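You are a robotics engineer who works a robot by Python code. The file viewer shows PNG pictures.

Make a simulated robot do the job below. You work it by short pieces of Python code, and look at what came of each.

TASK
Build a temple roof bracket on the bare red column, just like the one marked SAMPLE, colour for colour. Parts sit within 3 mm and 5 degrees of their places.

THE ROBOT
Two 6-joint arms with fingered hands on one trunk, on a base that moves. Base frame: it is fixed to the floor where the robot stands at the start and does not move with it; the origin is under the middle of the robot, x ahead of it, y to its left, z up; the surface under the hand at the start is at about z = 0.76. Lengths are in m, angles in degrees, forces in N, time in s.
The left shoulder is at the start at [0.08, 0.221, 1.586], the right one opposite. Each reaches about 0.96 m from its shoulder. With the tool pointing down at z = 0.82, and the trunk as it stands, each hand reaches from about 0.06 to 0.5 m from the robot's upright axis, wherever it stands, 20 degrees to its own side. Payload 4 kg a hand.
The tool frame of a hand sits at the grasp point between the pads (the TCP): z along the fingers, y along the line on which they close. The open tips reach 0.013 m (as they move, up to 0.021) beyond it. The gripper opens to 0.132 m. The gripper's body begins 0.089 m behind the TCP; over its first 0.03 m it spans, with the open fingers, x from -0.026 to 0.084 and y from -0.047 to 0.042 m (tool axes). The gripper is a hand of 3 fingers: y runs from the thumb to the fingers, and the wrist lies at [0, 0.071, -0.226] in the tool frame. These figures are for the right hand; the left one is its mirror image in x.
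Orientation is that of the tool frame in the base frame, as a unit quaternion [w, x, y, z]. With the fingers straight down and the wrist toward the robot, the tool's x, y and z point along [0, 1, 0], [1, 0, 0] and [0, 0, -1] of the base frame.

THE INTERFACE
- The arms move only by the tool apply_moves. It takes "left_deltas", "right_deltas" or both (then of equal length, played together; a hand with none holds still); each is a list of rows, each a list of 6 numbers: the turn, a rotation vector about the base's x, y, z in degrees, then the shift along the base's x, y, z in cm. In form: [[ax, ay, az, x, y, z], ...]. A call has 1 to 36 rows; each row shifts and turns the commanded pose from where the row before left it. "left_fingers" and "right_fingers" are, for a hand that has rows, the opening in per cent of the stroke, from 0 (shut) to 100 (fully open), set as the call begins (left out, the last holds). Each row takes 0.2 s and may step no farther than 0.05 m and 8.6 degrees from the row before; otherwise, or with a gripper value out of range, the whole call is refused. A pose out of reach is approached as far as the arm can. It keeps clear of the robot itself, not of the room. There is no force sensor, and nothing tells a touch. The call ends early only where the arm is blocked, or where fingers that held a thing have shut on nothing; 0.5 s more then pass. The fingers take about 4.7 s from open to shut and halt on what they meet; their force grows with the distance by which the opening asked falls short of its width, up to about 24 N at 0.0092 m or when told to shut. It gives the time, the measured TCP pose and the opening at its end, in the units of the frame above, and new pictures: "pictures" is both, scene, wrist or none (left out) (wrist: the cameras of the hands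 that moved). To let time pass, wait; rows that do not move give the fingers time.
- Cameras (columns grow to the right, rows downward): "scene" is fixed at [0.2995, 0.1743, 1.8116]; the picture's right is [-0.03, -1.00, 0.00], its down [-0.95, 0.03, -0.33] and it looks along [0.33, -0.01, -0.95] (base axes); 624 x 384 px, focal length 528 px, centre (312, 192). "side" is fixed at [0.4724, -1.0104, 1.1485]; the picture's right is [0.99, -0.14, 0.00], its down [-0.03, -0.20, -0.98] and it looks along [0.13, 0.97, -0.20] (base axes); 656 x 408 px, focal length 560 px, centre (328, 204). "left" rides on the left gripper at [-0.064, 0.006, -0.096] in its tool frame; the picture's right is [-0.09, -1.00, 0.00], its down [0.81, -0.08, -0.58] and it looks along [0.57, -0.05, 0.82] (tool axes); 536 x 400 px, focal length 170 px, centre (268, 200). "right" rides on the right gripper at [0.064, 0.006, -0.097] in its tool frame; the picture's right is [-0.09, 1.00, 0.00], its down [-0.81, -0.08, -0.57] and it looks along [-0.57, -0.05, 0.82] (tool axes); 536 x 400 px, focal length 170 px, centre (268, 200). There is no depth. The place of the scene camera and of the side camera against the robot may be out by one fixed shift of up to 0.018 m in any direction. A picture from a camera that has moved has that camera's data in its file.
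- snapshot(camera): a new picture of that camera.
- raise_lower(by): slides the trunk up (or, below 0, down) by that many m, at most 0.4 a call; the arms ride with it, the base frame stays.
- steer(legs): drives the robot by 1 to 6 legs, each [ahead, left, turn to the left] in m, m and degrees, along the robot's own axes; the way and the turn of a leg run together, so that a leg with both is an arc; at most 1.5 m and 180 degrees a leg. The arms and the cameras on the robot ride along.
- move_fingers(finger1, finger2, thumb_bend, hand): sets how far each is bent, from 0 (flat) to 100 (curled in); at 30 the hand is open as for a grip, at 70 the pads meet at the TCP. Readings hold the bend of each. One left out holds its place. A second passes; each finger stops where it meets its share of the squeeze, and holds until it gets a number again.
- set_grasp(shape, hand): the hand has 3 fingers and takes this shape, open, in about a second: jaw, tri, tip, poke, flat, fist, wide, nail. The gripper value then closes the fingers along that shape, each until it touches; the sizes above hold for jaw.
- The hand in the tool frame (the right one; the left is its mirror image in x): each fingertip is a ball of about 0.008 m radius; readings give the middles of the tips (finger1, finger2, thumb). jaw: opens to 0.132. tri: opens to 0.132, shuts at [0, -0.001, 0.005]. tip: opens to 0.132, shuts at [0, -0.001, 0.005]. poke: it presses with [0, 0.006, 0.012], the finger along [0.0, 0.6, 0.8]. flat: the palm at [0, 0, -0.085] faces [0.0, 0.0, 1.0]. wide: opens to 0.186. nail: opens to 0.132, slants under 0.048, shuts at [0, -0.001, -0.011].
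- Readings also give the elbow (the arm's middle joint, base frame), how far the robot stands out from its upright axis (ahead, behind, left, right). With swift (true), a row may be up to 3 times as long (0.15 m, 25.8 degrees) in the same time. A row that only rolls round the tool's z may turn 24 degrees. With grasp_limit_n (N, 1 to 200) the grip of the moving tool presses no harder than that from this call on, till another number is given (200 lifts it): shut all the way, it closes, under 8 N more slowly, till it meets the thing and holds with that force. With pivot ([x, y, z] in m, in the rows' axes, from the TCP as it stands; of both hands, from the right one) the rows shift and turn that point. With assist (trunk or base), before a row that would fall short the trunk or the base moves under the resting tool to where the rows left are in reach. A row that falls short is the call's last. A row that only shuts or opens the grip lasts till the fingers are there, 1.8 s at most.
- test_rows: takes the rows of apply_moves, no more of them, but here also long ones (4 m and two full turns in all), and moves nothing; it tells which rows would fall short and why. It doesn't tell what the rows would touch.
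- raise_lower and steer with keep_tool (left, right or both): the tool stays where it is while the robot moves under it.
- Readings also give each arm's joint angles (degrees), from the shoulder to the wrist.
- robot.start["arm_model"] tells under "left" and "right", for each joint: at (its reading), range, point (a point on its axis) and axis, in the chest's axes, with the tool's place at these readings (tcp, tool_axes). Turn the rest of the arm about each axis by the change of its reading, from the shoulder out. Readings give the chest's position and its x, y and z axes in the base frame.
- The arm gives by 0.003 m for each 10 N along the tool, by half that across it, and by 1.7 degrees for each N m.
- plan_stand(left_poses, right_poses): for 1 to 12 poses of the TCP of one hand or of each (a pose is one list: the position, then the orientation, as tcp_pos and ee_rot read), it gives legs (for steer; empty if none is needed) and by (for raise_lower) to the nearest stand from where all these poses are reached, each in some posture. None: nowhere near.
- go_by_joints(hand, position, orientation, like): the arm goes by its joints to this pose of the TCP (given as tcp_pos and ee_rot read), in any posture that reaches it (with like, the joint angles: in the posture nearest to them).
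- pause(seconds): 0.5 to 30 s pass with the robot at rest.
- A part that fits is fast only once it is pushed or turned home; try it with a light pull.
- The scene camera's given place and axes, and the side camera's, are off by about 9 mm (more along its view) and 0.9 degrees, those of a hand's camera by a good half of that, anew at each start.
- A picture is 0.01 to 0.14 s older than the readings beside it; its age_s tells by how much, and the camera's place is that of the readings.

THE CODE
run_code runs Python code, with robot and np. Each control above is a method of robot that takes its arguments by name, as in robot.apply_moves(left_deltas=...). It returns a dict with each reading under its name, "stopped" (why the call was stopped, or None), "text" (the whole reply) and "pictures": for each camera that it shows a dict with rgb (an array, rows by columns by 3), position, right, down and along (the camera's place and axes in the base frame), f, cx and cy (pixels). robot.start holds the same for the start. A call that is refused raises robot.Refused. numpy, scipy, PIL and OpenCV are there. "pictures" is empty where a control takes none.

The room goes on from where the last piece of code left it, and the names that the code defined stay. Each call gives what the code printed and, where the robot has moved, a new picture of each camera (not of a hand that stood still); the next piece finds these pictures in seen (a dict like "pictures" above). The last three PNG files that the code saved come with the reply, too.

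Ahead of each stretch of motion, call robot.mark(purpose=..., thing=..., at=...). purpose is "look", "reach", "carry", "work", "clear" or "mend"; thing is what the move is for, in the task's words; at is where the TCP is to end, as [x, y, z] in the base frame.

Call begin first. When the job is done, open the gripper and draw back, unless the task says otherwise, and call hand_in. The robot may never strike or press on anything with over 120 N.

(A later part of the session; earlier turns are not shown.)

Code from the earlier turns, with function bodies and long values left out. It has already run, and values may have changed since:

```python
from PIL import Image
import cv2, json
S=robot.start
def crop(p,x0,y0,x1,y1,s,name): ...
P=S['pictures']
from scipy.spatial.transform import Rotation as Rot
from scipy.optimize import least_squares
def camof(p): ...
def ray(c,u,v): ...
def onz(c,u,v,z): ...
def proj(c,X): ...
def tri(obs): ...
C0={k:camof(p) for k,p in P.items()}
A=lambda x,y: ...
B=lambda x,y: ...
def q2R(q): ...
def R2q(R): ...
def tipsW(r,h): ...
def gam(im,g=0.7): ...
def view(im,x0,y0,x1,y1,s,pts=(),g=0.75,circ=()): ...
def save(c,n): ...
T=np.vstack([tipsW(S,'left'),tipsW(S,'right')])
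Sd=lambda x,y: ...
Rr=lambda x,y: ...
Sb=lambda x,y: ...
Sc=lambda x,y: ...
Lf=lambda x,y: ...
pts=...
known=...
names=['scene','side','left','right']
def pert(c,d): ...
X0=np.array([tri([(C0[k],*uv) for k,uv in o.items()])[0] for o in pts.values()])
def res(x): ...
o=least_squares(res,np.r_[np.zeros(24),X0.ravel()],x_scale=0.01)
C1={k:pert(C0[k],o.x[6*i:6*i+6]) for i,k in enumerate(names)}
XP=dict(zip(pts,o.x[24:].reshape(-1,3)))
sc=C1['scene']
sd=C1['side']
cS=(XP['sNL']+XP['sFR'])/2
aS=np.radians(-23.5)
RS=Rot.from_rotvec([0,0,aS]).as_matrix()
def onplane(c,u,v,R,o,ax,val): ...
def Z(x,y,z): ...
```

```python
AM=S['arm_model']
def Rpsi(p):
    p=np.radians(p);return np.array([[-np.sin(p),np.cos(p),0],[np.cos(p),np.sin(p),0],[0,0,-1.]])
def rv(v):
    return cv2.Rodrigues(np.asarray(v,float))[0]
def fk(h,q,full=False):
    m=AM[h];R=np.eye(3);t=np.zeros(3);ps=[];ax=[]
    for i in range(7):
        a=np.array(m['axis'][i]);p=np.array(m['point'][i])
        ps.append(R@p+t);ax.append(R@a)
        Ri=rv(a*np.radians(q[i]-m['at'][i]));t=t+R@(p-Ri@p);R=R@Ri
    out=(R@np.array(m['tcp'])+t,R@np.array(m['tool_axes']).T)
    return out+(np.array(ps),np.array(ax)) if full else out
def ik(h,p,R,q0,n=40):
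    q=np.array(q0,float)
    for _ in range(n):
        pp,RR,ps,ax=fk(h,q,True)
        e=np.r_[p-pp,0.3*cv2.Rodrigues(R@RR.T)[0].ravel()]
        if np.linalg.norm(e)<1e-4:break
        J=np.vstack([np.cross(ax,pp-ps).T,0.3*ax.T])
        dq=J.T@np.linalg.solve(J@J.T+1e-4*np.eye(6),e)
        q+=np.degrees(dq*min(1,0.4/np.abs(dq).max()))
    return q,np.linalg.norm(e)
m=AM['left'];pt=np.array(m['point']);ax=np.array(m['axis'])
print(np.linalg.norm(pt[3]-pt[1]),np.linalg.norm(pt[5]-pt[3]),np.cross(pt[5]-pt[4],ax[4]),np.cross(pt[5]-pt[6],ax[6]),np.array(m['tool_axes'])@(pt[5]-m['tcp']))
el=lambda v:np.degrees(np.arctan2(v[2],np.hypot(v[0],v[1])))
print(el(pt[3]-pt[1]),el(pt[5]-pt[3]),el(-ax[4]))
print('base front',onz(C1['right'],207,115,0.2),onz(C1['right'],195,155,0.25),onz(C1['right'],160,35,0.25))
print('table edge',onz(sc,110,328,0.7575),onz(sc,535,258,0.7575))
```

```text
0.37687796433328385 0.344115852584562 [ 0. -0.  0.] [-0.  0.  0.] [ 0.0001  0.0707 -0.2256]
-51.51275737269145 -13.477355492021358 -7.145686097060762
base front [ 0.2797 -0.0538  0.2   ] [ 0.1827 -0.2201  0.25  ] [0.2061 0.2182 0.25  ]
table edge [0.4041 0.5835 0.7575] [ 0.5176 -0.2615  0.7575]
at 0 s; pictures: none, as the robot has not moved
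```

```python
wrap=lambda a:(a+180)%360-180
def aik(h,p,psi,sh,head=0):
    # p TCP, sh shoulder (world). returns reach, J4, J5, J6, J7 (wrist bent negative), elbow
    R=Rpsi(psi) if np.isscalar(psi) else psi
    W=p+R@np.array([0,0.0707,-0.2256])-sh
    r=np.hypot(W[0],W[1]);D=np.hypot(r,W[2]);a,b=0.3769,0.3441
    if D>a+b-1e-4: return None
    ph=np.arctan2(W[1],W[0]);e=np.arctan2(W[2],r)
    e1=e-np.arccos((a*a+D*D-b*b)/(2*a*D));e2=e+np.arccos((b*b+D*D-a*a)/(2*b*D));e3=e2+np.radians(6.33)
    hh=np.array([np.cos(ph),np.sin(ph),0]);z=np.array([0,0,1.]);l=np.array([-hh[1],hh[0],0])
    f=hh*np.cos(e3)+z*np.sin(e3);up=-hh*np.sin(e3)+z*np.cos(e3)
    d=R@np.array([0,-0.6428,0.766]);n=R@np.array([0,0.766,0.6428])
    j6=-np.degrees(np.arccos(f@d));j5=-np.degrees(np.arctan2(d@l,-d@up))
    j7=-np.degrees(np.arctan2(f@R[:,0],f@n))
    return dict(D=D,q=np.array([(np.degrees(ph)-head)*(1 if h=='left' else -1),np.degrees(e1)+84.0,0,np.degrees(e2-e1)+12.1,j5,j6,j7]),elbow=sh+a*(hh*np.cos(e1)+z*np.sin(e1)))
print(aik('left',np.array(S['left_tcp_pos']),0,np.array([0.0795,0.2205,1.586])))
def marg(h,p,psi,sh):
    s=aik(h,np.array(p),psi,sh)
    if s is None: return -99
    q=s['q'];return min((0.719-s['D'])*1000/2,115+q[5],172-abs(q[6]),164-abs(q[4]),147-q[3])
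col=np.array([0.526,0.476]);aC=-16.5
U=np.array([np.cos(np.radians(aC)),np.sin(np.radians(aC))]);V=np.array([-U[1],U[0]])
def blk(c,e1,e2):
    d=Z(*e1,.783)-Z(*e2,.783);return Z(*c,.783)[:2],np.degrees(np.arctan2(d[1],d[0]))+90
PK=dict(y=((.641,.121),-1.5),gs=((.781,.064),7),bs=((.682,.220),92.7),gl=((.645,.177),97.8),bl=((.57,.018),177),red=((.721,-.035),170.4),
 b1=blk((333,323),(298,293),(372,296)),b2=blk((175,680),(168,632),(127,693)),b3=blk((625,512),(578,500),(640,466)),b4=blk((733,122),(712,84),(696,145)),b5=blk((845,468),(797,468),(855,513)),b6=blk((1062,555),(1047,510),(1018,577)))
print(PK)
PL=dict(y=[(col,.88,aC)],gs=[(col,.9,aC)],bs=[(col,.9,aC+90)],bg=[(col+.05*V,.92,aC),(col-.05*V,.92,aC)],bb=[(col+.05*U,.92,aC+90),(col-.05*U,.92,aC+90)],gl=[(col,.94,aC)],bl=[(col,.94,aC+90)],bt=[(col+.09*V,.96,aC),(col-.09*V,.96,aC)],red=[(col,.98,aC)])
def score(sh,h='left',vb=False):
    out={}
    for k,(p,ps) in PK.items():
        ms=[min(marg(h,[*p,z],ps+a,sh) for z in (.78,.83)) for a in ((0,180) if k!='y' else (0,90,180,270))];out[k]=ms
    for k,L in PL.items():
        for i,(p,z,ps) in enumerate(L):
            out['P'+k+str(i)]=[min(marg(h,[*p,zz],ps+a,sh) for zz in (z,z+.03)) for a in (0,180)]
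    if vb:
        for k,v in out.items():print(k,np.round(v))
    return min(max(v) for v in out.values())
res_=[]
for x in np.arange(0.08,0.33,0.04):
  for y in np.arange(-0.1,0.5,0.04):
    for z in np.arange(1.2,1.59,0.04):
        res_.append((score(np.array([x,y,z])),x,y,z))
res_.sort(reverse=True);print(np.array(res_[:25]))
```

```text
{'D': np.float64(0.6861282751789202), 'q': array([  40.7947,   33.3805,    0.    ,   47.9235,  -26.8587, -111.6269,  -44.0417]), 'elbow': array([0.2605, 0.3767, 1.2947])}
{'y': ((0.641, 0.121), -1.5), 'gs': ((0.781, 0.064), 7), 'bs': ((0.682, 0.22), 92.7), 'gl': ((0.645, 0.177), 97.8), 'bl': ((0.57, 0.018), 177), 'red': ((0.721, -0.035), 170.4), 'b1': (array([0.7106, 0.1425]), np.float64(175.85956132880904)), 'b2': (array([0.5601, 0.2115]), np.float64(55.591946458874475)), 'b3': (array([0.6248, 0.027 ]), np.float64(207.66757300007401)), 'b4': (array([ 0.7979, -0.0324]), np.float64(71.93961946450824)), 'b5': (array([ 0.6411, -0.0643]), np.float64(137.5223298126036)), 'b6': (array([ 0.6016, -0.1483]), np.float64(61.24347528611001))}
[[ 2.6637  0.28    0.1     1.44  ]
 [ 2.124   0.28    0.1     1.48  ]
 [ 0.7222  0.28    0.1     1.4   ]
 [ 0.4058  0.24    0.1     1.44  ]
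 [ 0.0184  0.24    0.1     1.4   ]
 [-0.4424  0.24   -0.06    1.4   ]
 [-0.6014  0.32    0.1     1.52  ]
 [-0.6258  0.24    0.1     1.36  ]
 [-0.6534  0.32    0.14    1.48  ]
 [-0.7121  0.32    0.3     1.44  ]
 [-0.9796  0.24   -0.06    1.36  ]
 [-1.2091  0.32    0.1     1.48  ]
 [-1.3186  0.32    0.14    1.44  ]
 [-1.5075  0.28    0.14    1.44  ]
 [-1.6869  0.24    0.22    1.36  ]
 [-1.7721  0.32    0.1     1.44  ]
 [-1.8604  0.28    0.22    1.44  ]
 [-1.944   0.2     0.1     1.36  ]
 [-2.0559  0.2    -0.06    1.32  ]
 [-2.0572  0.28    0.14    1.4   ]
 [-2.1409  0.24    0.14    1.4   ]
 [-2.1953  0.24   -0.06    1.32  ]
 [-2.381   0.28    0.22    1.4   ]
 [-2.4113  0.2     0.1     1.32  ]
 [-2.4919  0.2    -0.06    1.28  ]]
at 0 s; pictures: none, as the robot has not moved
```

```python
zs=np.arange(1.30,1.60,0.04)
for xy in [(0.27,0.13),(0.28,0.18)]:
    print(xy,zs)
    items=[(k,p,(.78,.82),ps) for k,(p,ps) in PK.items()]+[('P'+k+str(i),p,(z,z+.025),ps) for k,L in PL.items() for i,(p,z,ps) in enumerate(L)]
    for k,p,zz,ps in items:
        s=k.ljust(6)
        for a in sorted([wrap(ps+90)-90,wrap(ps+270)-90]):
            s+=' %5.0f:'%a+' '.join('%3.0f'%min(marg('left',[*p,z],a,np.array([*xy,zc])) for z in zz) for zc in zs)+' |'
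        print(s)
```

```text
(0.27, 0.13) [1.3  1.34 1.38 1.42 1.46 1.5  1.54 1.58]
y       -182: -8  -8  -8  -8  -8  -8  -8  -8 |    -2:-39 -33 -26 -20 -13  -5   3 -99 |
gs      -173:  8   9  10  12  14  17  11 -99 |     7:-26 -19 -12  -4 -99 -99 -99 -99 |
bs      -267: -5  -1   4   9  15  20  14 -99 |   -87:  6  11  16  21  26  31  21   5 |
gl      -262: -1   4   9  14  19  24  30  14 |   -82: -2   3   8  13  18  23  29  14 |
bl      -183: 12  14  16  18  21  24  27  32 |    -3:-39 -32 -26 -20 -13  -6   1   9 |
red     -190:  3   4   5   7   8  10  13   6 |   -10:-30 -24 -18 -10  -2 -99 -99 -99 |
b1      -184: -2  -1  -1   0   1   2   3   5 |    -4:-34 -28 -22 -15  -7   1 -99 -99 |
b2      -124: 14  20  26  32  39  47  55  46 |    56:-31 -25 -20 -14  -8  -2   5  12 |
b3      -152: 24  29  35  41  48  54  47  30 |    28:-27 -22 -16 -11  -4   2   9   3 |
b4      -108:  9  14  19  13   1 -99 -99 -99 |    72:  8  13  18  12  -0 -99 -99 -99 |
b5      -222:  8  10  11  13  15  17  20  23 |   -42:-35 -29 -22 -16  -9  -1 -99 -99 |
b6      -119: -6  -1   4   9  14  20  10 -99 |    61:  7  12  17  22  27  33  18   2 |
Py0     -196:  2   7  12  17  22  27  32  37 |   -16:-19 -15 -11  -6  -2   4   9  15 |
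Pgs0    -196: -0   4   9  14  19  24  29  35 |   -16:-21 -17 -13  -9  -4   1   6  12 |
Pbs0    -106:  9  11  12  14  16  18  20  23 |    74:-46 -41 -36 -30 -24 -18 -11  -4 |
Pbg0    -196: -1   4   8  13  18  23  28  33 |   -16:-19 -15 -11  -7  -3   2   8  13 |
Pbg1    -196: -4   1   6  11  17  22  27  32 |   -16:-26 -23 -19 -15 -10  -5   0   6 |
Pbb0    -106: 13  15  17  19  22  24  26  29 |    74:-44 -40 -35 -30 -24 -18 -12  -5 |
Pbb1    -106:  3   4   5   7   8   9  11  13 |    74:-52 -47 -42 -36 -30 -24 -17 -10 |
Pgl0    -196: -5  -0   4   9  14  19  24  29 |   -16:-24 -21 -17 -13  -9  -4   1   6 |
Pbl0    -106:  7   9  11  12  14  16  18  20 |    74:-50 -46 -41 -36 -30 -24 -18 -11 |
Pbt0    -196: -3   1   5  10  14  19  24  29 |   -16:-19 -15 -12  -8  -4   1   6  12 |
Pbt1    -196:-10  -5   1   6  12  17  23  28 |   -16:-32 -29 -26 -22 -18 -13  -8  -2 |
Pred0   -196: -9  -5  -0   4   9  14  19  24 |   -16:-27 -24 -21 -17 -13  -9  -4   1 |
(0.28, 0.18) [1.3  1.34 1.38 1.42 1.46 1.5  1.54 1.58]
y       -182:  1   2   3   3   5   6   8  10 |    -2:-39 -33 -26 -20 -13  -6   2 -99 |
gs      -173: 14  15  17  20  22  26  11 -99 |     7:-25 -19 -12  -4 -99 -99 -99 -99 |
bs      -267: -2   3   7  12  18  23  22   6 |   -87:  1   6  11  16  21  27  24   8 |
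gl      -262:  3   8  13  18  23  28  34  20 |   -82: -7  -2   3   8  13  19  24  15 |
bl      -183: 17  22  27  30  33  36  40  42 |    -3:-36 -30 -24 -18 -11  -4   3  10 |
red     -190: 10  11  13  15  17  20  19   3 |   -10:-28 -22 -16  -8  -1 -99 -99 -99 |
b1      -184: -7  -7  -7  -7  -7  -7  -6  -6 |    -4:-35 -29 -23 -16  -8  -0 -99 -99 |
b2      -124: 13  18  25  31  38  46  54  48 |    56:-27 -22 -16 -10  -5   1   8  14 |
b3      -152: 21  27  32  38  43  48  43  26 |    28:-23 -18 -13  -7  -1   5  12   2 |
b4      -108:  7  12  17   7 -99 -99 -99 -99 |    72: 12  16  21  12  -1 -99 -99 -99 |
b5      -222:  1   2   3   4   5   6   8  11 |   -42:-34 -28 -22 -15  -8   1 -99 -99 |
b6      -119: -7  -3   2   8  13  13 -99 -99 |    61: 12  17  22  27  32  27  12 -99 |
Py0     -196:  1   7  12  17  22  27  33  38 |   -16:-23 -19 -15 -10  -5  -0   5  11 |
Pgs0    -196: -1   4   9  14  20  25  30  35 |   -16:-25 -21 -17 -13  -8  -3   3   8 |
Pbs0    -106: 11  14  16  18  20  23  25  28 |    74:-48 -43 -38 -32 -26 -20 -14  -7 |
Pbg0    -196: -2   2   7  12  17  22  27  32 |   -16:-23 -20 -16 -11  -7  -2   3   9 |
Pbg1    -196: -4   1   7  13  18  24  29  34 |   -16:-30 -27 -23 -19 -14  -9  -3   2 |
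Pbb0    -106: 11  18  20  23  26  28  31  34 |    74:-45 -42 -37 -32 -26 -20 -14  -8 |
Pbb1    -106:  5   6   8  10  11  13  15  17 |    74:-54 -49 -44 -38 -32 -26 -19 -13 |
Pgl0    -196: -6  -1   4   9  14  20  25  30 |   -16:-28 -25 -21 -17 -13  -8  -3   3 |
Pbl0    -106:  8  11  14  16  18  20  23  25 |    74:-51 -48 -43 -38 -32 -26 -20 -14 |
Pbt0    -196: -5  -1   4   8  13  18  23  28 |   -16:-23 -20 -16 -13  -8  -4   1   7 |
Pbt1    -196:-10  -4   2   8  14  20  25  31 |   -16:-35 -33 -30 -26 -21 -16 -11  -6 |
Pred0   -196:-11  -6  -1   4   9  14  20  25 |   -16:-30 -28 -25 -21 -17 -13  -8  -3 |
at 0 s; pictures: none, as the robot has not moved
```

```python
import itertools
def mside(p,zz,ps,sh,four=False):
    best={1:(-99,None),-1:(-99,None)}
    for a in ((0,180) if not four else (0,90,180,270)):
        s=aik('left',np.array([*p,zz[0]]),ps+a,sh)
        if s is None: continue
        sg=1 if s['q'][6]>0 else -1
        m_=min(marg('left',[*p,z],ps+a,sh) for z in zz)
        if m_>best[sg][0]:best[sg]=(m_,wrap(ps+a))
    return best
def score2(sh,vb=False,skip=()):
    pk={k:mside(p,(.785,.82),ps,sh,k=='y') for k,(p,ps) in PK.items()}
    for k in skip: pk[k]={1:(50,0),-1:(50,0)}
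    pl={k+str(i):mside(p,(z,z+.02),ps,sh,k=='y') for k,L in PL.items() for i,(p,z,ps) in enumerate(L)}
    ms={k:max(min(pk[k][s][0],pl[k+'0'][s][0]) for s in (1,-1)) for k in ['y','gs','bs','gl','bl','red']}
    bp=['bg0','bg1','bb0','bb1','bt0','bt1']
    M=np.array([[max(min(pk['b%d'%(i+1)][s][0],pl[k][s][0]) for s in (1,-1)) for k in bp] for i in range(6)])
    ms['b']=M[np.arange(6),PERM].min(1).max()
    if vb:
        for d in (pk,pl):
            for k,v in d.items():print(k,{s:(round(a),b and round(b)) for s,(a,b) in v.items()})
    return min(ms.values())
PERM=np.array(list(itertools.permutations(range(6))))
for skip in [(),('b4',)]:
  res_=[]
  for x in np.arange(0.24,0.37,0.03):
    for y in np.arange(-0.06,0.3,0.02):
      for z in np.arange(1.40,1.59,0.03):
        res_.append((score2(np.array([x,y,z]),skip=skip),x,y,z))
  res_.sort(reverse=True);print(np.array(res_[:12]))
```

```text
[[ 2.6191  0.36    0.26    1.49  ]
 [ 1.4489  0.27    0.06    1.49  ]
 [ 0.4986  0.33    0.14    1.52  ]
 [ 0.4398  0.36    0.28    1.46  ]
 [ 0.2728  0.36    0.22    1.52  ]
 [ 0.1254  0.36    0.24    1.49  ]
 [ 0.1231  0.3     0.12    1.49  ]
 [ 0.0554  0.3     0.06    1.52  ]
 [-0.3849  0.3     0.14    1.49  ]
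 [-0.3868  0.27    0.08    1.49  ]
 [-0.4586  0.3     0.08    1.52  ]
 [-0.4747  0.36    0.2     1.52  ]]
[[4.4555 0.3    0.1    1.58  ]
 [3.3574 0.3    0.12   1.58  ]
 [2.7723 0.3    0.08   1.58  ]
 [2.6191 0.36   0.26   1.49  ]
 [2.2625 0.33   0.14   1.58  ]
 [2.0365 0.3    0.08   1.55  ]
 [1.7734 0.3    0.14   1.58  ]
 [1.6759 0.27   0.08   1.55  ]
 [1.4489 0.27   0.06   1.49  ]
 [1.189  0.3    0.1    1.55  ]
 [0.4986 0.33   0.14   1.52  ]
 [0.4398 0.36   0.28   1.46  ]]
at 0 s; pictures: none, as the robot has not moved
```

```python
def score3(xy,vb=False):
    zs=[1.42,1.46,1.50,1.54,1.58];best={};Ms=[]
    for zc in zs:
        sh=np.array([*xy,zc])
        pk={k:mside(p,(.785,.81),ps,sh,k=='y') for k,(p,ps) in PK.items()}
        pl={k+str(i):mside(p,(z,z+.02),ps,sh,k=='y') for k,L in PL.items() for i,(p,z,ps) in enumerate(L)}
        for k in ['y','gs','bs','gl','bl','red']:
            for s in (1,-1):
                c=(round(min(pk[k][s][0],pl[k+'0'][s][0]),1),zc,s,round(pk[k][s][0]),round(pl[k+'0'][s][0]))
                if k not in best or c>best[k]:best[k]=c
        bp=['bg0','bg1','bb0','bb1','bt0','bt1']
        Ms.append([[max(min(pk['b%d'%(i+1)][s][0],pl[k][s][0]) for s in (1,-1)) for k in bp] for i in range(6)])
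    M=np.max(Ms,0);best['b']=(round(M[np.arange(6),PERM].min(1).max(),1),)
    if vb: print(np.round(Ms))
    return min(v[0] for v in best.values()),{k:tuple(float(a) for a in v) for k,v in best.items()}
rs=[(score3((x,y)),x,y) for x in (0.24,0.27,0.30,0.33,0.35) for y in np.arange(0,0.28,0.02)]
rs.sort(key=lambda r:-r[0][0])
for r in rs[:12]:print(round(r[1],2),round(r[2],2),r[0])
```

```text
0.33 0.18 (np.float64(4.8), {'y': (33.7, 1.58, 1.0, 35.0, 34.0), 'gs': (10.9, 1.58, -1.0, 11.0, 11.0), 'bs': (20.2, 1.58, -1.0, 24.0, 20.0), 'gl': (26.0, 1.58, 1.0, 35.0, 26.0), 'bl': (17.8, 1.58, -1.0, 52.0, 18.0), 'red': (4.8, 1.5, 1.0, 5.0, 11.0), 'b': (5.9,)})
0.3 0.1 (np.float64(4.5), {'y': (26.8, 1.54, 1.0, 27.0, 30.0), 'gs': (10.3, 1.54, -1.0, 15.0, 10.0), 'bs': (14.9, 1.58, -1.0, 15.0, 15.0), 'gl': (21.8, 1.54, 1.0, 27.0, 22.0), 'bl': (13.1, 1.58, -1.0, 28.0, 13.0), 'red': (5.0, 1.58, -1.0, 12.0, 5.0), 'b': (4.5,)})
0.35 0.2 (np.float64(4.4), {'y': (32.5, 1.58, 1.0, 39.0, 32.0), 'gs': (10.6, 1.58, -1.0, 15.0, 11.0), 'bs': (19.6, 1.58, -1.0, 28.0, 20.0), 'gl': (24.8, 1.58, 1.0, 40.0, 25.0), 'bl': (17.2, 1.58, -1.0, 52.0, 17.0), 'red': (4.7, 1.5, 1.0, 5.0, 9.0), 'b': (4.4,)})
0.27 0.1 (np.float64(4.2), {'y': (28.1, 1.54, 1.0, 28.0, 32.0), 'gs': (9.6, 1.54, -1.0, 14.0, 10.0), 'bs': (17.5, 1.54, -1.0, 22.0, 18.0), 'gl': (24.5, 1.54, 1.0, 29.0, 24.0), 'bl': (17.5, 1.58, -1.0, 23.0, 18.0), 'red': (4.2, 1.58, -1.0, 10.0, 4.0), 'b': (9.7,)})
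0.27 0.08 (np.float64(4.0), {'y': (26.6, 1.54, 1.0, 27.0, 32.0), 'gs': (10.7, 1.54, -1.0, 11.0, 11.0), 'bs': (15.6, 1.54, -1.0, 21.0, 16.0), 'gl': (24.5, 1.54, 1.0, 27.0, 24.0), 'bl': (14.6, 1.58, -1.0, 15.0, 16.0), 'red': (4.0, 1.58, -1.0, 4.0, 6.0), 'b': (8.0,)})
0.35 0.28 (np.float64(4.0), {'y': (39.4, 1.58, -1.0, 44.0, 39.0), 'gs': (4.2, 1.58, -1.0, 4.0, 5.0), 'bs': (22.7, 1.58, -1.0, 23.0, 37.0), 'gl': (30.6, 1.58, 1.0, 41.0, 31.0), 'bl': (30.6, 1.58, -1.0, 38.0, 31.0), 'red': (4.0, 1.46, 1.0, 4.0, 9.0), 'b': (10.1,)})
0.33 0.16 (np.float64(3.7), {'y': (33.0, 1.58, 1.0, 34.0, 33.0), 'gs': (12.3, 1.58, -1.0, 13.0, 12.0), 'bs': (17.2, 1.58, -1.0, 24.0, 17.0), 'gl': (25.2, 1.58, 1.0, 34.0, 25.0), 'bl': (15.0, 1.58, -1.0, 53.0, 15.0), 'red': (3.7, 1.5, 1.0, 4.0, 10.0), 'b': (4.4,)})
0.3 0.12 (np.float64(3.4), {'y': (28.7, 1.54, 1.0, 29.0, 30.0), 'gs': (8.7, 1.54, -1.0, 19.0, 9.0), 'bs': (15.4, 1.58, -1.0, 15.0, 17.0), 'gl': (23.0, 1.58, 1.0, 23.0, 27.0), 'bl': (15.2, 1.58, -1.0, 36.0, 15.0), 'red': (3.4, 1.58, -1.0, 17.0, 3.0), 'b': (6.3,)})
0.35 0.22 (np.float64(3.0), {'y': (33.5, 1.58, 1.0, 39.0, 34.0), 'gs': (9.2, 1.58, -1.0, 13.0, 9.0), 'bs': (23.3, 1.58, -1.0, 27.0, 23.0), 'gl': (25.9, 1.58, 1.0, 41.0, 26.0), 'bl': (20.7, 1.58, -1.0, 49.0, 21.0), 'red': (4.2, 1.5, 1.0, 4.0, 10.0), 'b': (3.0,)})
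0.24 0.1 (np.float64(2.9), {'y': (23.7, 1.54, 1.0, 24.0, 35.0), 'gs': (4.6, 1.54, -1.0, 5.0, 9.0), 'bs': (19.1, 1.5, -1.0, 28.0, 19.0), 'gl': (22.1, 1.5, 1.0, 25.0, 22.0), 'bl': (18.9, 1.58, -1.0, 19.0, 22.0), 'red': (2.9, 1.58, -1.0, 3.0, 4.0), 'b': (7.8,)})
0.3 0.08 (np.float64(2.8), {'y': (25.1, 1.54, 1.0, 25.0, 30.0), 'gs': (10.3, 1.54, -1.0, 10.0, 12.0), 'bs': (13.2, 1.58, -1.0, 14.0, 13.0), 'gl': (21.8, 1.54, 1.0, 26.0, 22.0), 'bl': (11.2, 1.58, -1.0, 19.0, 11.0), 'red': (6.0, 1.58, -1.0, 6.0, 7.0), 'b': (2.8,)})
0.24 0.08 (np.float64(2.5), {'y': (22.2, 1.54, 1.0, 22.0, 35.0), 'gs': (5.7, 1.5, -1.0, 8.0, 6.0), 'bs': (17.4, 1.5, -1.0, 27.0, 17.0), 'gl': (22.1, 1.5, 1.0, 24.0, 22.0), 'bl': (11.2, 1.58, -1.0, 11.0, 20.0), 'red': (2.5, 1.58, -1.0, 3.0, 6.0), 'b': (10.5,)})
at 0 s; pictures: none, as the robot has not moved
```

```python
robot.mark(purpose="reach",thing="stand within reach of the tray and the bare red column",at=[0.78,0.30,0.98])
r=robot.steer(legs=[[0.14,-0.028,-25]])
print(r['text'])
print({k:(p['position'],p['along']) for k,p in r['pictures'].items()})
```

```text
t: 2.3
left_tcp_pos: [0.7928, 0.2828, 0.9805]
left_ee_rot: [-0.002, 0.847, 0.532, -0.002]
left_opening: 0.1319
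left_shape: jaw
left_bend: [30.0, 30.0, 30.0]
left_fingertips: [[-0.0113, 0.074, 0.0051], [0.0119, 0.0742, 0.005], [0.0002, -0.0742, 0.0042]]
left_joint angles: [40.8, 32.7, 0.0, 49.8, -27.0, -112.5, -44.5]
left_elbow: [0.5281, 0.1658, 1.2903]
right_tcp_pos: [0.6389, -0.3225, 0.9806]
right_ee_rot: [-0.002, 0.847, 0.531, -0.001]
right_opening: 0.132
right_shape: jaw
right_bend: [30.0, 30.0, 30.0]
right_fingertips: [[0.0118, 0.0738, 0.0051], [-0.0122, 0.0739, 0.0055], [-0.0004, -0.0757, 0.0043]]
right_joint angles: [-20.0, 38.6, 0.0, 39.6, 14.1, -115.7, 21.8]
right_elbow: [0.373, -0.319, 1.3145]
trunk travel left (down, up): [-0.839, 0.001]
robot x, y, heading: [0.1319, -0.0544, -26.0]
stands out: [0.704, 0.29, 0.649, 0.311]
chest position: [0.1419, -0.0602, 1.586]
chest axes: [[0.9004, -0.435, -0.0046], [0.435, 0.9004, -0.0009], [0.0045, -0.0011, 1.0]]
{'scene': (array([0.2995, 0.1743, 1.8116]), array([ 0.325 , -0.0109, -0.9457]))}
at 2 s; pictures: scene, right, left, side
```

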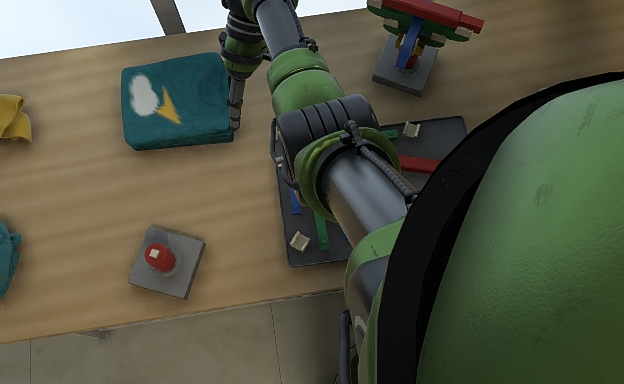

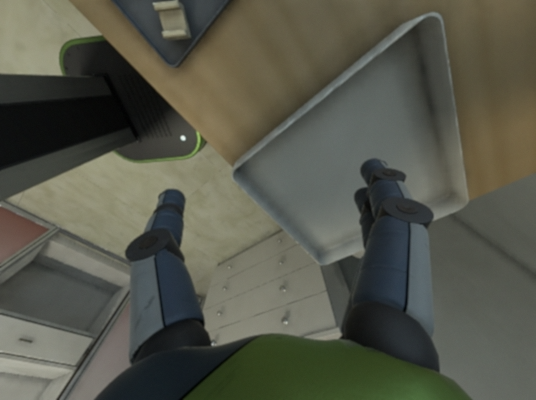

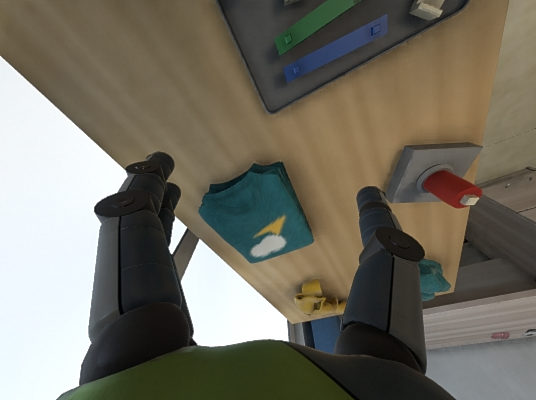

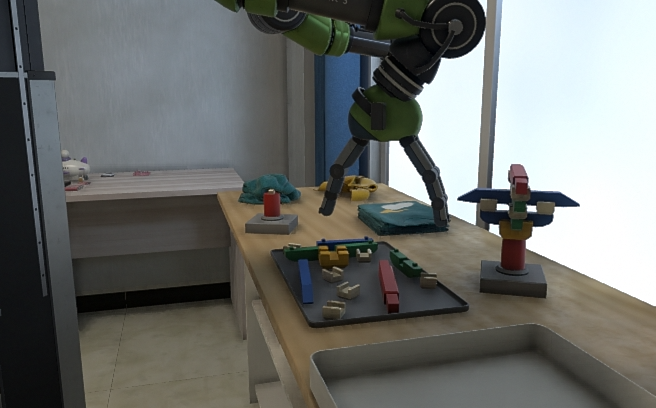

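```python
import pickle
FR=[]
def addframe(p,r,tag,held=None):
    f=dict(cam=camof(p),rgb=p['rgb'].copy(),tag=tag,tcp=np.array(r['left_tcp_pos']),R=q2R(r['left_ee_rot']),tips=np.array(r['left_fingertips']),op=r['left_opening'],held=held,state=dict(STATE),q=r['left_joint angles'])
    FR.append(f);return f
STATE={k:k for k in ['y','gs','bs','gl','bl','red','b1','b2','b3','b4','b5','b6','col']}
addframe(P['left'],S,'start');addframe(seen['left'],r,'stand')
for f in FR: print(f['R'].T@(f['cam']['t']-f['tcp']),(f['R'].T@f['cam']['R']).T.ravel())
print(repr(seen['left']['position'].tolist()),seen['left']['right'].tolist())
CMD=dict(p=np.array(r['left_tcp_pos']),R=q2R(r['left_ee_rot']))
LAST=r
def psi_of(R): return np.degrees(np.arctan2(R[1,1],R[0,1]))
def shoulder(): return np.array(LAST['chest position'])+np.array(LAST['chest axes']).T@[0.0752,0.2183,0.0007]
def path(wps,vmax=0.04,wmax=7.5,blend=0.02,start=None,nmin=2):
    # wps: list of (pos,R or psi); smooth rows through them
    st=start or CMD
    Ps=[st['p']]+[np.array(w[0],float) for w in wps];Rs=[st['R']]+[Rpsi(w[1]) if np.isscalar(w[1]) else w[1] for w in wps]
    W=[np.zeros(3)]
    for a,b in zip(Rs,Rs[1:]): W.append(W[-1]+Rot.from_matrix(b@a.T).as_rotvec())
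    seg=[max(np.linalg.norm(Ps[i+1]-Ps[i])/vmax,np.degrees(np.linalg.norm(W[i+1]-W[i]))/wmax,1e-6) for i in range(len(wps))]
    s=np.r_[0,np.cumsum(seg)];L=s[-1]
    n=max(nmin,int(np.ceil(L+1.2)))
    w=np.ones(n)
    if n>=5: w[[0,-1]]=0.5;w[[1,-2]]=0.9
    elif n>=3: w[[0,-1]]=0.55
    ss=np.cumsum(w)/w.sum()*L
    from scipy.spatial.transform import Slerp
    sl=Slerp(s,Rot.from_matrix(Rs));Pa=np.array(Ps);out=[]
    for t in ss:
        b=min(blend/vmax,t,L-t) if t<L else 0
        tt=np.clip(t+np.linspace(-b,b,9),0,L)
        out.append((np.stack([np.interp(tt,s,Pa[:,i]) for i in range(3)],1).mean(0),sl(tt).mean().as_matrix()))
    return out
def torows(poses,start=None):
    st=start or CMD;p,R=st['p'],st['R'];rows=[]
    for pp,RR in poses:
        rows.append([*map(float,np.degrees(Rot.from_matrix(RR@R.T).as_rotvec())),*map(float,(pp-p)*100)]);p,R=pp,RR
    return rows
def check(poses):
    sh=shoulder()
    for p,R in poses:
        s=aik('left',p,R,sh,LAST['robot x, y, heading'][2]);print(p,round(psi_of(R),1),None if s is None else (round(s['D'],3),np.round(s['q'])))
    print(robot.test_rows(left_deltas=torows(poses))['text'])
ps=path([((0.66,0.15,0.865),-8),((0.641,0.121,0.84),-1.5)])
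check(ps)
```

```text
[-0.0629  0.0056 -0.0955] [-0.0937 -0.9956  0.001   0.8143 -0.0772 -0.5754  0.5729 -0.0531  0.8179]
[-0.0649  0.006  -0.0956] [-0.0923 -0.9957  0.0021  0.8142 -0.0767 -0.5754  0.5731 -0.0514  0.8179]
[0.7705, 0.2216, 1.0761] [-0.937, 0.3492, 0.0035]
[0.7811 0.2711 0.9704] -24.2 (np.float64(0.682), array([  40.,   31.,    0.,   50.,  -26., -113.,  -42.]))
[0.7602 0.2502 0.9521] -21.4 (np.float64(0.674), array([  39.,   27.,    0.,   54.,  -23., -114.,  -38.]))
[0.7368 0.2268 0.9318] -18.3 (np.float64(0.667), array([  37.,   23.,    0.,   57.,  -21., -115.,  -32.]))
[0.7135 0.2035 0.9116] -15.1 (np.float64(0.661), array([  36.,   19.,    0.,   59.,  -17., -115.,  -27.]))
[0.6902 0.1802 0.8913] -12.0 (np.float64(0.657), array([  34.,   15.,    0.,   61.,  -14., -114.,  -21.]))
[0.6671 0.1568 0.8709] -8.8 (np.float64(0.655), array([  32.,   12.,    0.,   62.,  -10., -113.,  -15.]))
[0.6496 0.1341 0.8513] -4.4 (np.float64(0.658), array([  29.,   10.,    0.,   61.,   -5., -111.,   -8.]))
[0.641 0.121 0.84 ] -1.5 (np.float64(0.661), array([  28.,   10.,    0.,   59.,   -3., -109.,   -4.]))
every row is in reach
left fingertips at the last pose, as now bent (base frame): [[0.712, 0.107, 0.837], [0.713, 0.131, 0.837], [0.563, 0.123, 0.837]]
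at 2 s; pictures: scene, side
```

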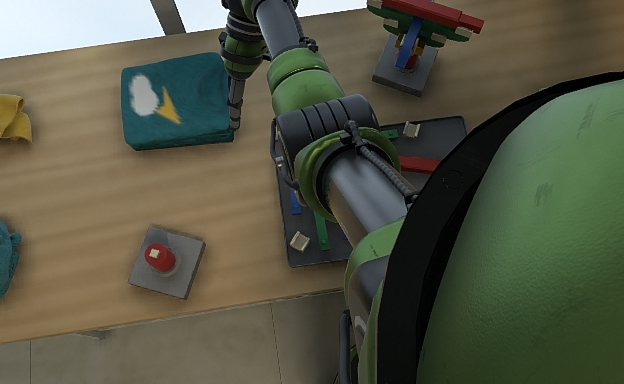

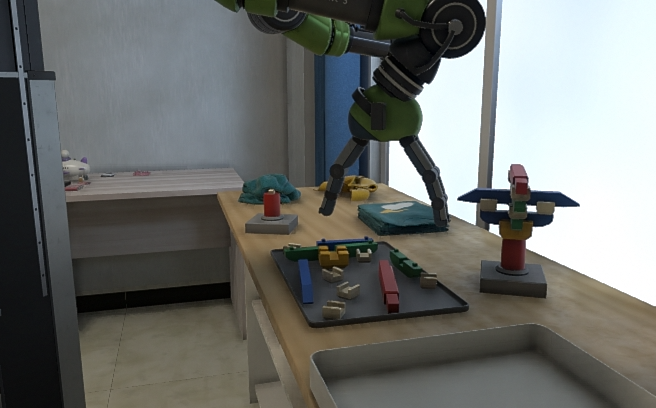

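```python
HELD=None
def go(poses,tag,op=None,right=None,pic=True,**kw):
    global LAST
    rows=torows(poses)
    if op is not None: kw['left_fingers']=float(np.clip(op/0.132*100,0,100))
    if right is not None: kw['right_deltas']=right
    r=robot.apply_moves(left_deltas=rows,**kw)
    CMD['p'],CMD['R']=poses[-1][0].copy(),poses[-1][1].copy();LAST=r
    R=q2R(r['left_ee_rot'])
    print(tag,'t',r['t'],'stopped',r['stopped'],'cmd',CMD['p'],'err mm',np.round((np.array(r['left_tcp_pos'])-CMD['p'])*1e3,1),'rot',np.round(np.degrees(Rot.from_matrix(R@CMD['R'].T).as_rotvec()),2),'op',r['left_opening'],r['left_fingertips'],r['left_joint angles'],'chest',r['chest position'])
    if r['stopped']: print(r['text'])
    if pic:
        s=robot.snapshot(camera='left');f=addframe(s['pictures']['left'],s if 'left_tcp_pos' in s else r,tag,HELD);f['cmd']=dict(CMD)
        print('frame',len(FR)-1,'cam in cmd frame',np.round(CMD['R'].T@(f['cam']['t']-CMD['p'])*1e3,1),'in read frame',np.round(f['R'].T@(f['cam']['t']-f['tcp'])*1e3,1))
    return r
robot.mark(purpose="reach",thing="yellow cap block",at=[0.641,0.121,0.792])
r=go(path([((0.67,0.16,0.865),-9),((0.641,0.121,0.84),-1.5)]),'hover y',op=0.074)
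save(view(FR[-1]['rgb'],0,0,536,400,2.4),'a.png')
```

```text
hover y t 5.2 stopped None cmd [0.641 0.121 0.84 ] err mm [-0.9 -2.5  0.8] rot [ 0.16  0.16 -0.28] op 0.075 [[-0.012, 0.0456, 0.0058], [0.0115, 0.0456, 0.0068], [0.0003, -0.0461, 0.0039]] [27.3, 9.5, 0.0, 60.2, -2.4, -109.5, -3.2] chest [0.1385, -0.0585, 1.5865]
frame 2 cam in cmd frame [-66.3   6.  -95.9] in read frame [-63.4   6.9 -95.3]
at 5 s; pictures: scene, left, side, a.png
```

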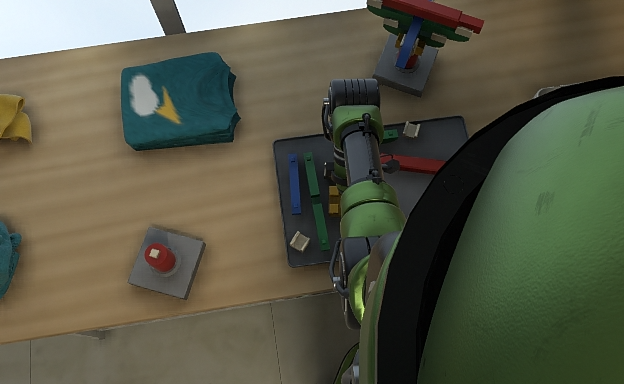

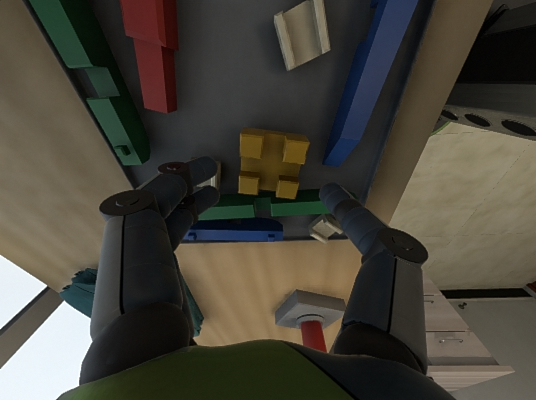

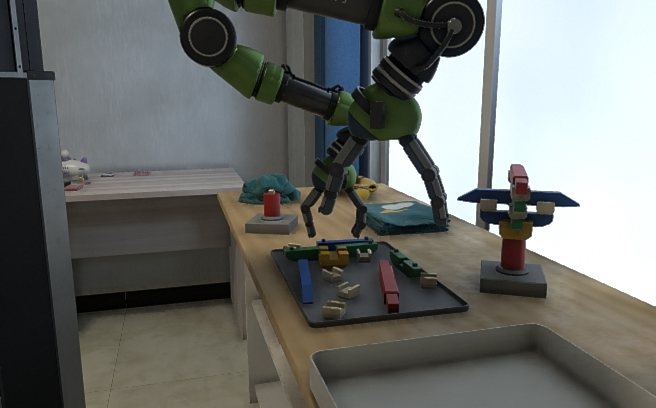

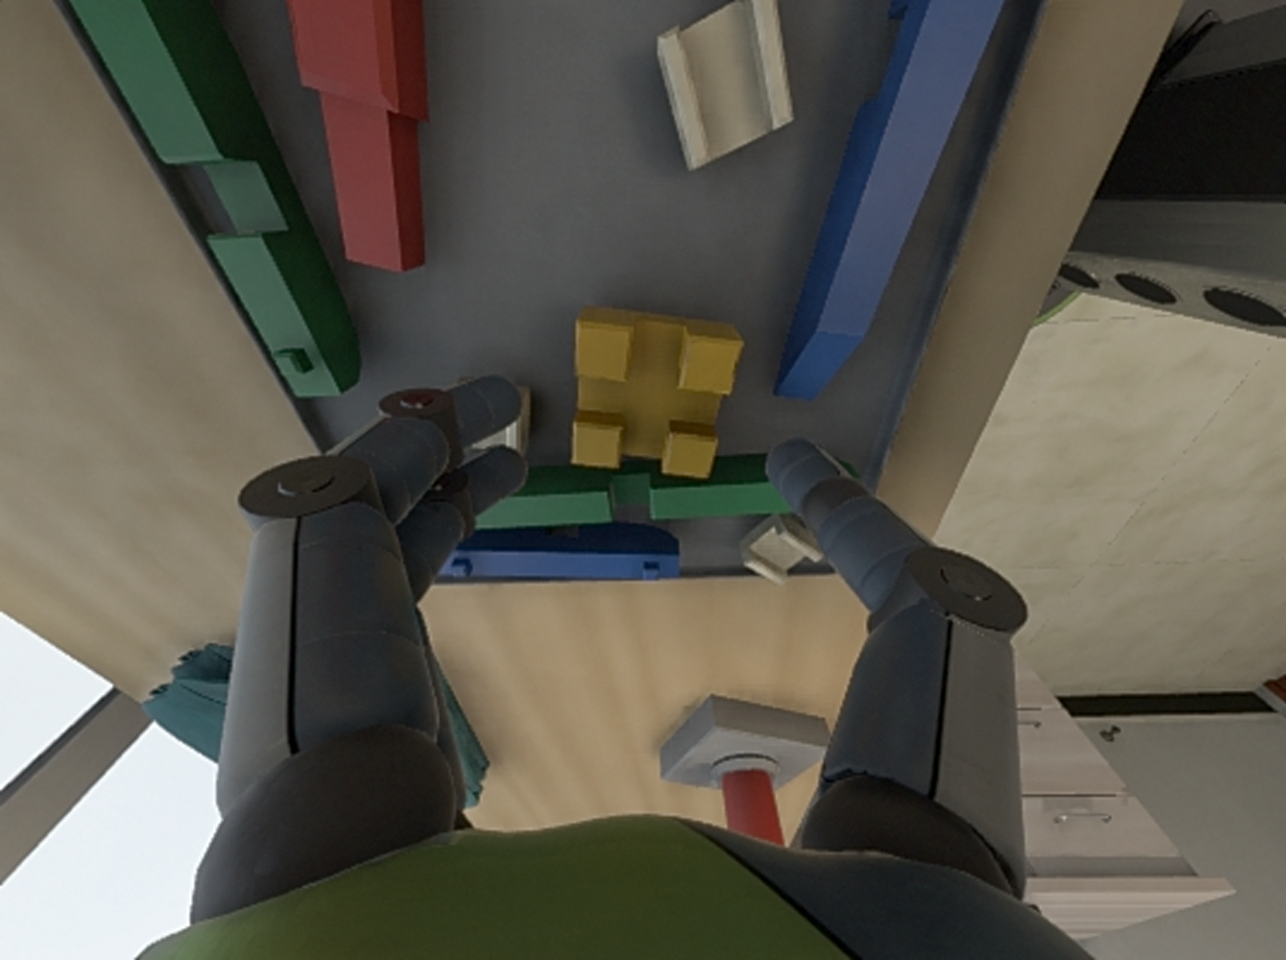

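```python
im=FR[-1]['rgb']
a=view(im,230,120,320,210,7,g=.6);b=view(im,255,0,345,90,7,g=.8)
c=view(im,70,80,160,170,7,g=.5);d=view(im,110,30,200,120,7,g=.6)
save(np.vstack([np.hstack([a,b]),np.hstack([c,d])]),'a.png')
save(view(seen['side']['rgb'],285,160,385,285,8,g=.7),'b.png')
im=FR[1]['rgb']
save(np.vstack([view(im,265,0,455,90,6,g=.6),view(im,320,130,510,220,6,g=.7)]),'c.png')
```

```text
at 5 s; pictures: a.png, b.png, c.png
```

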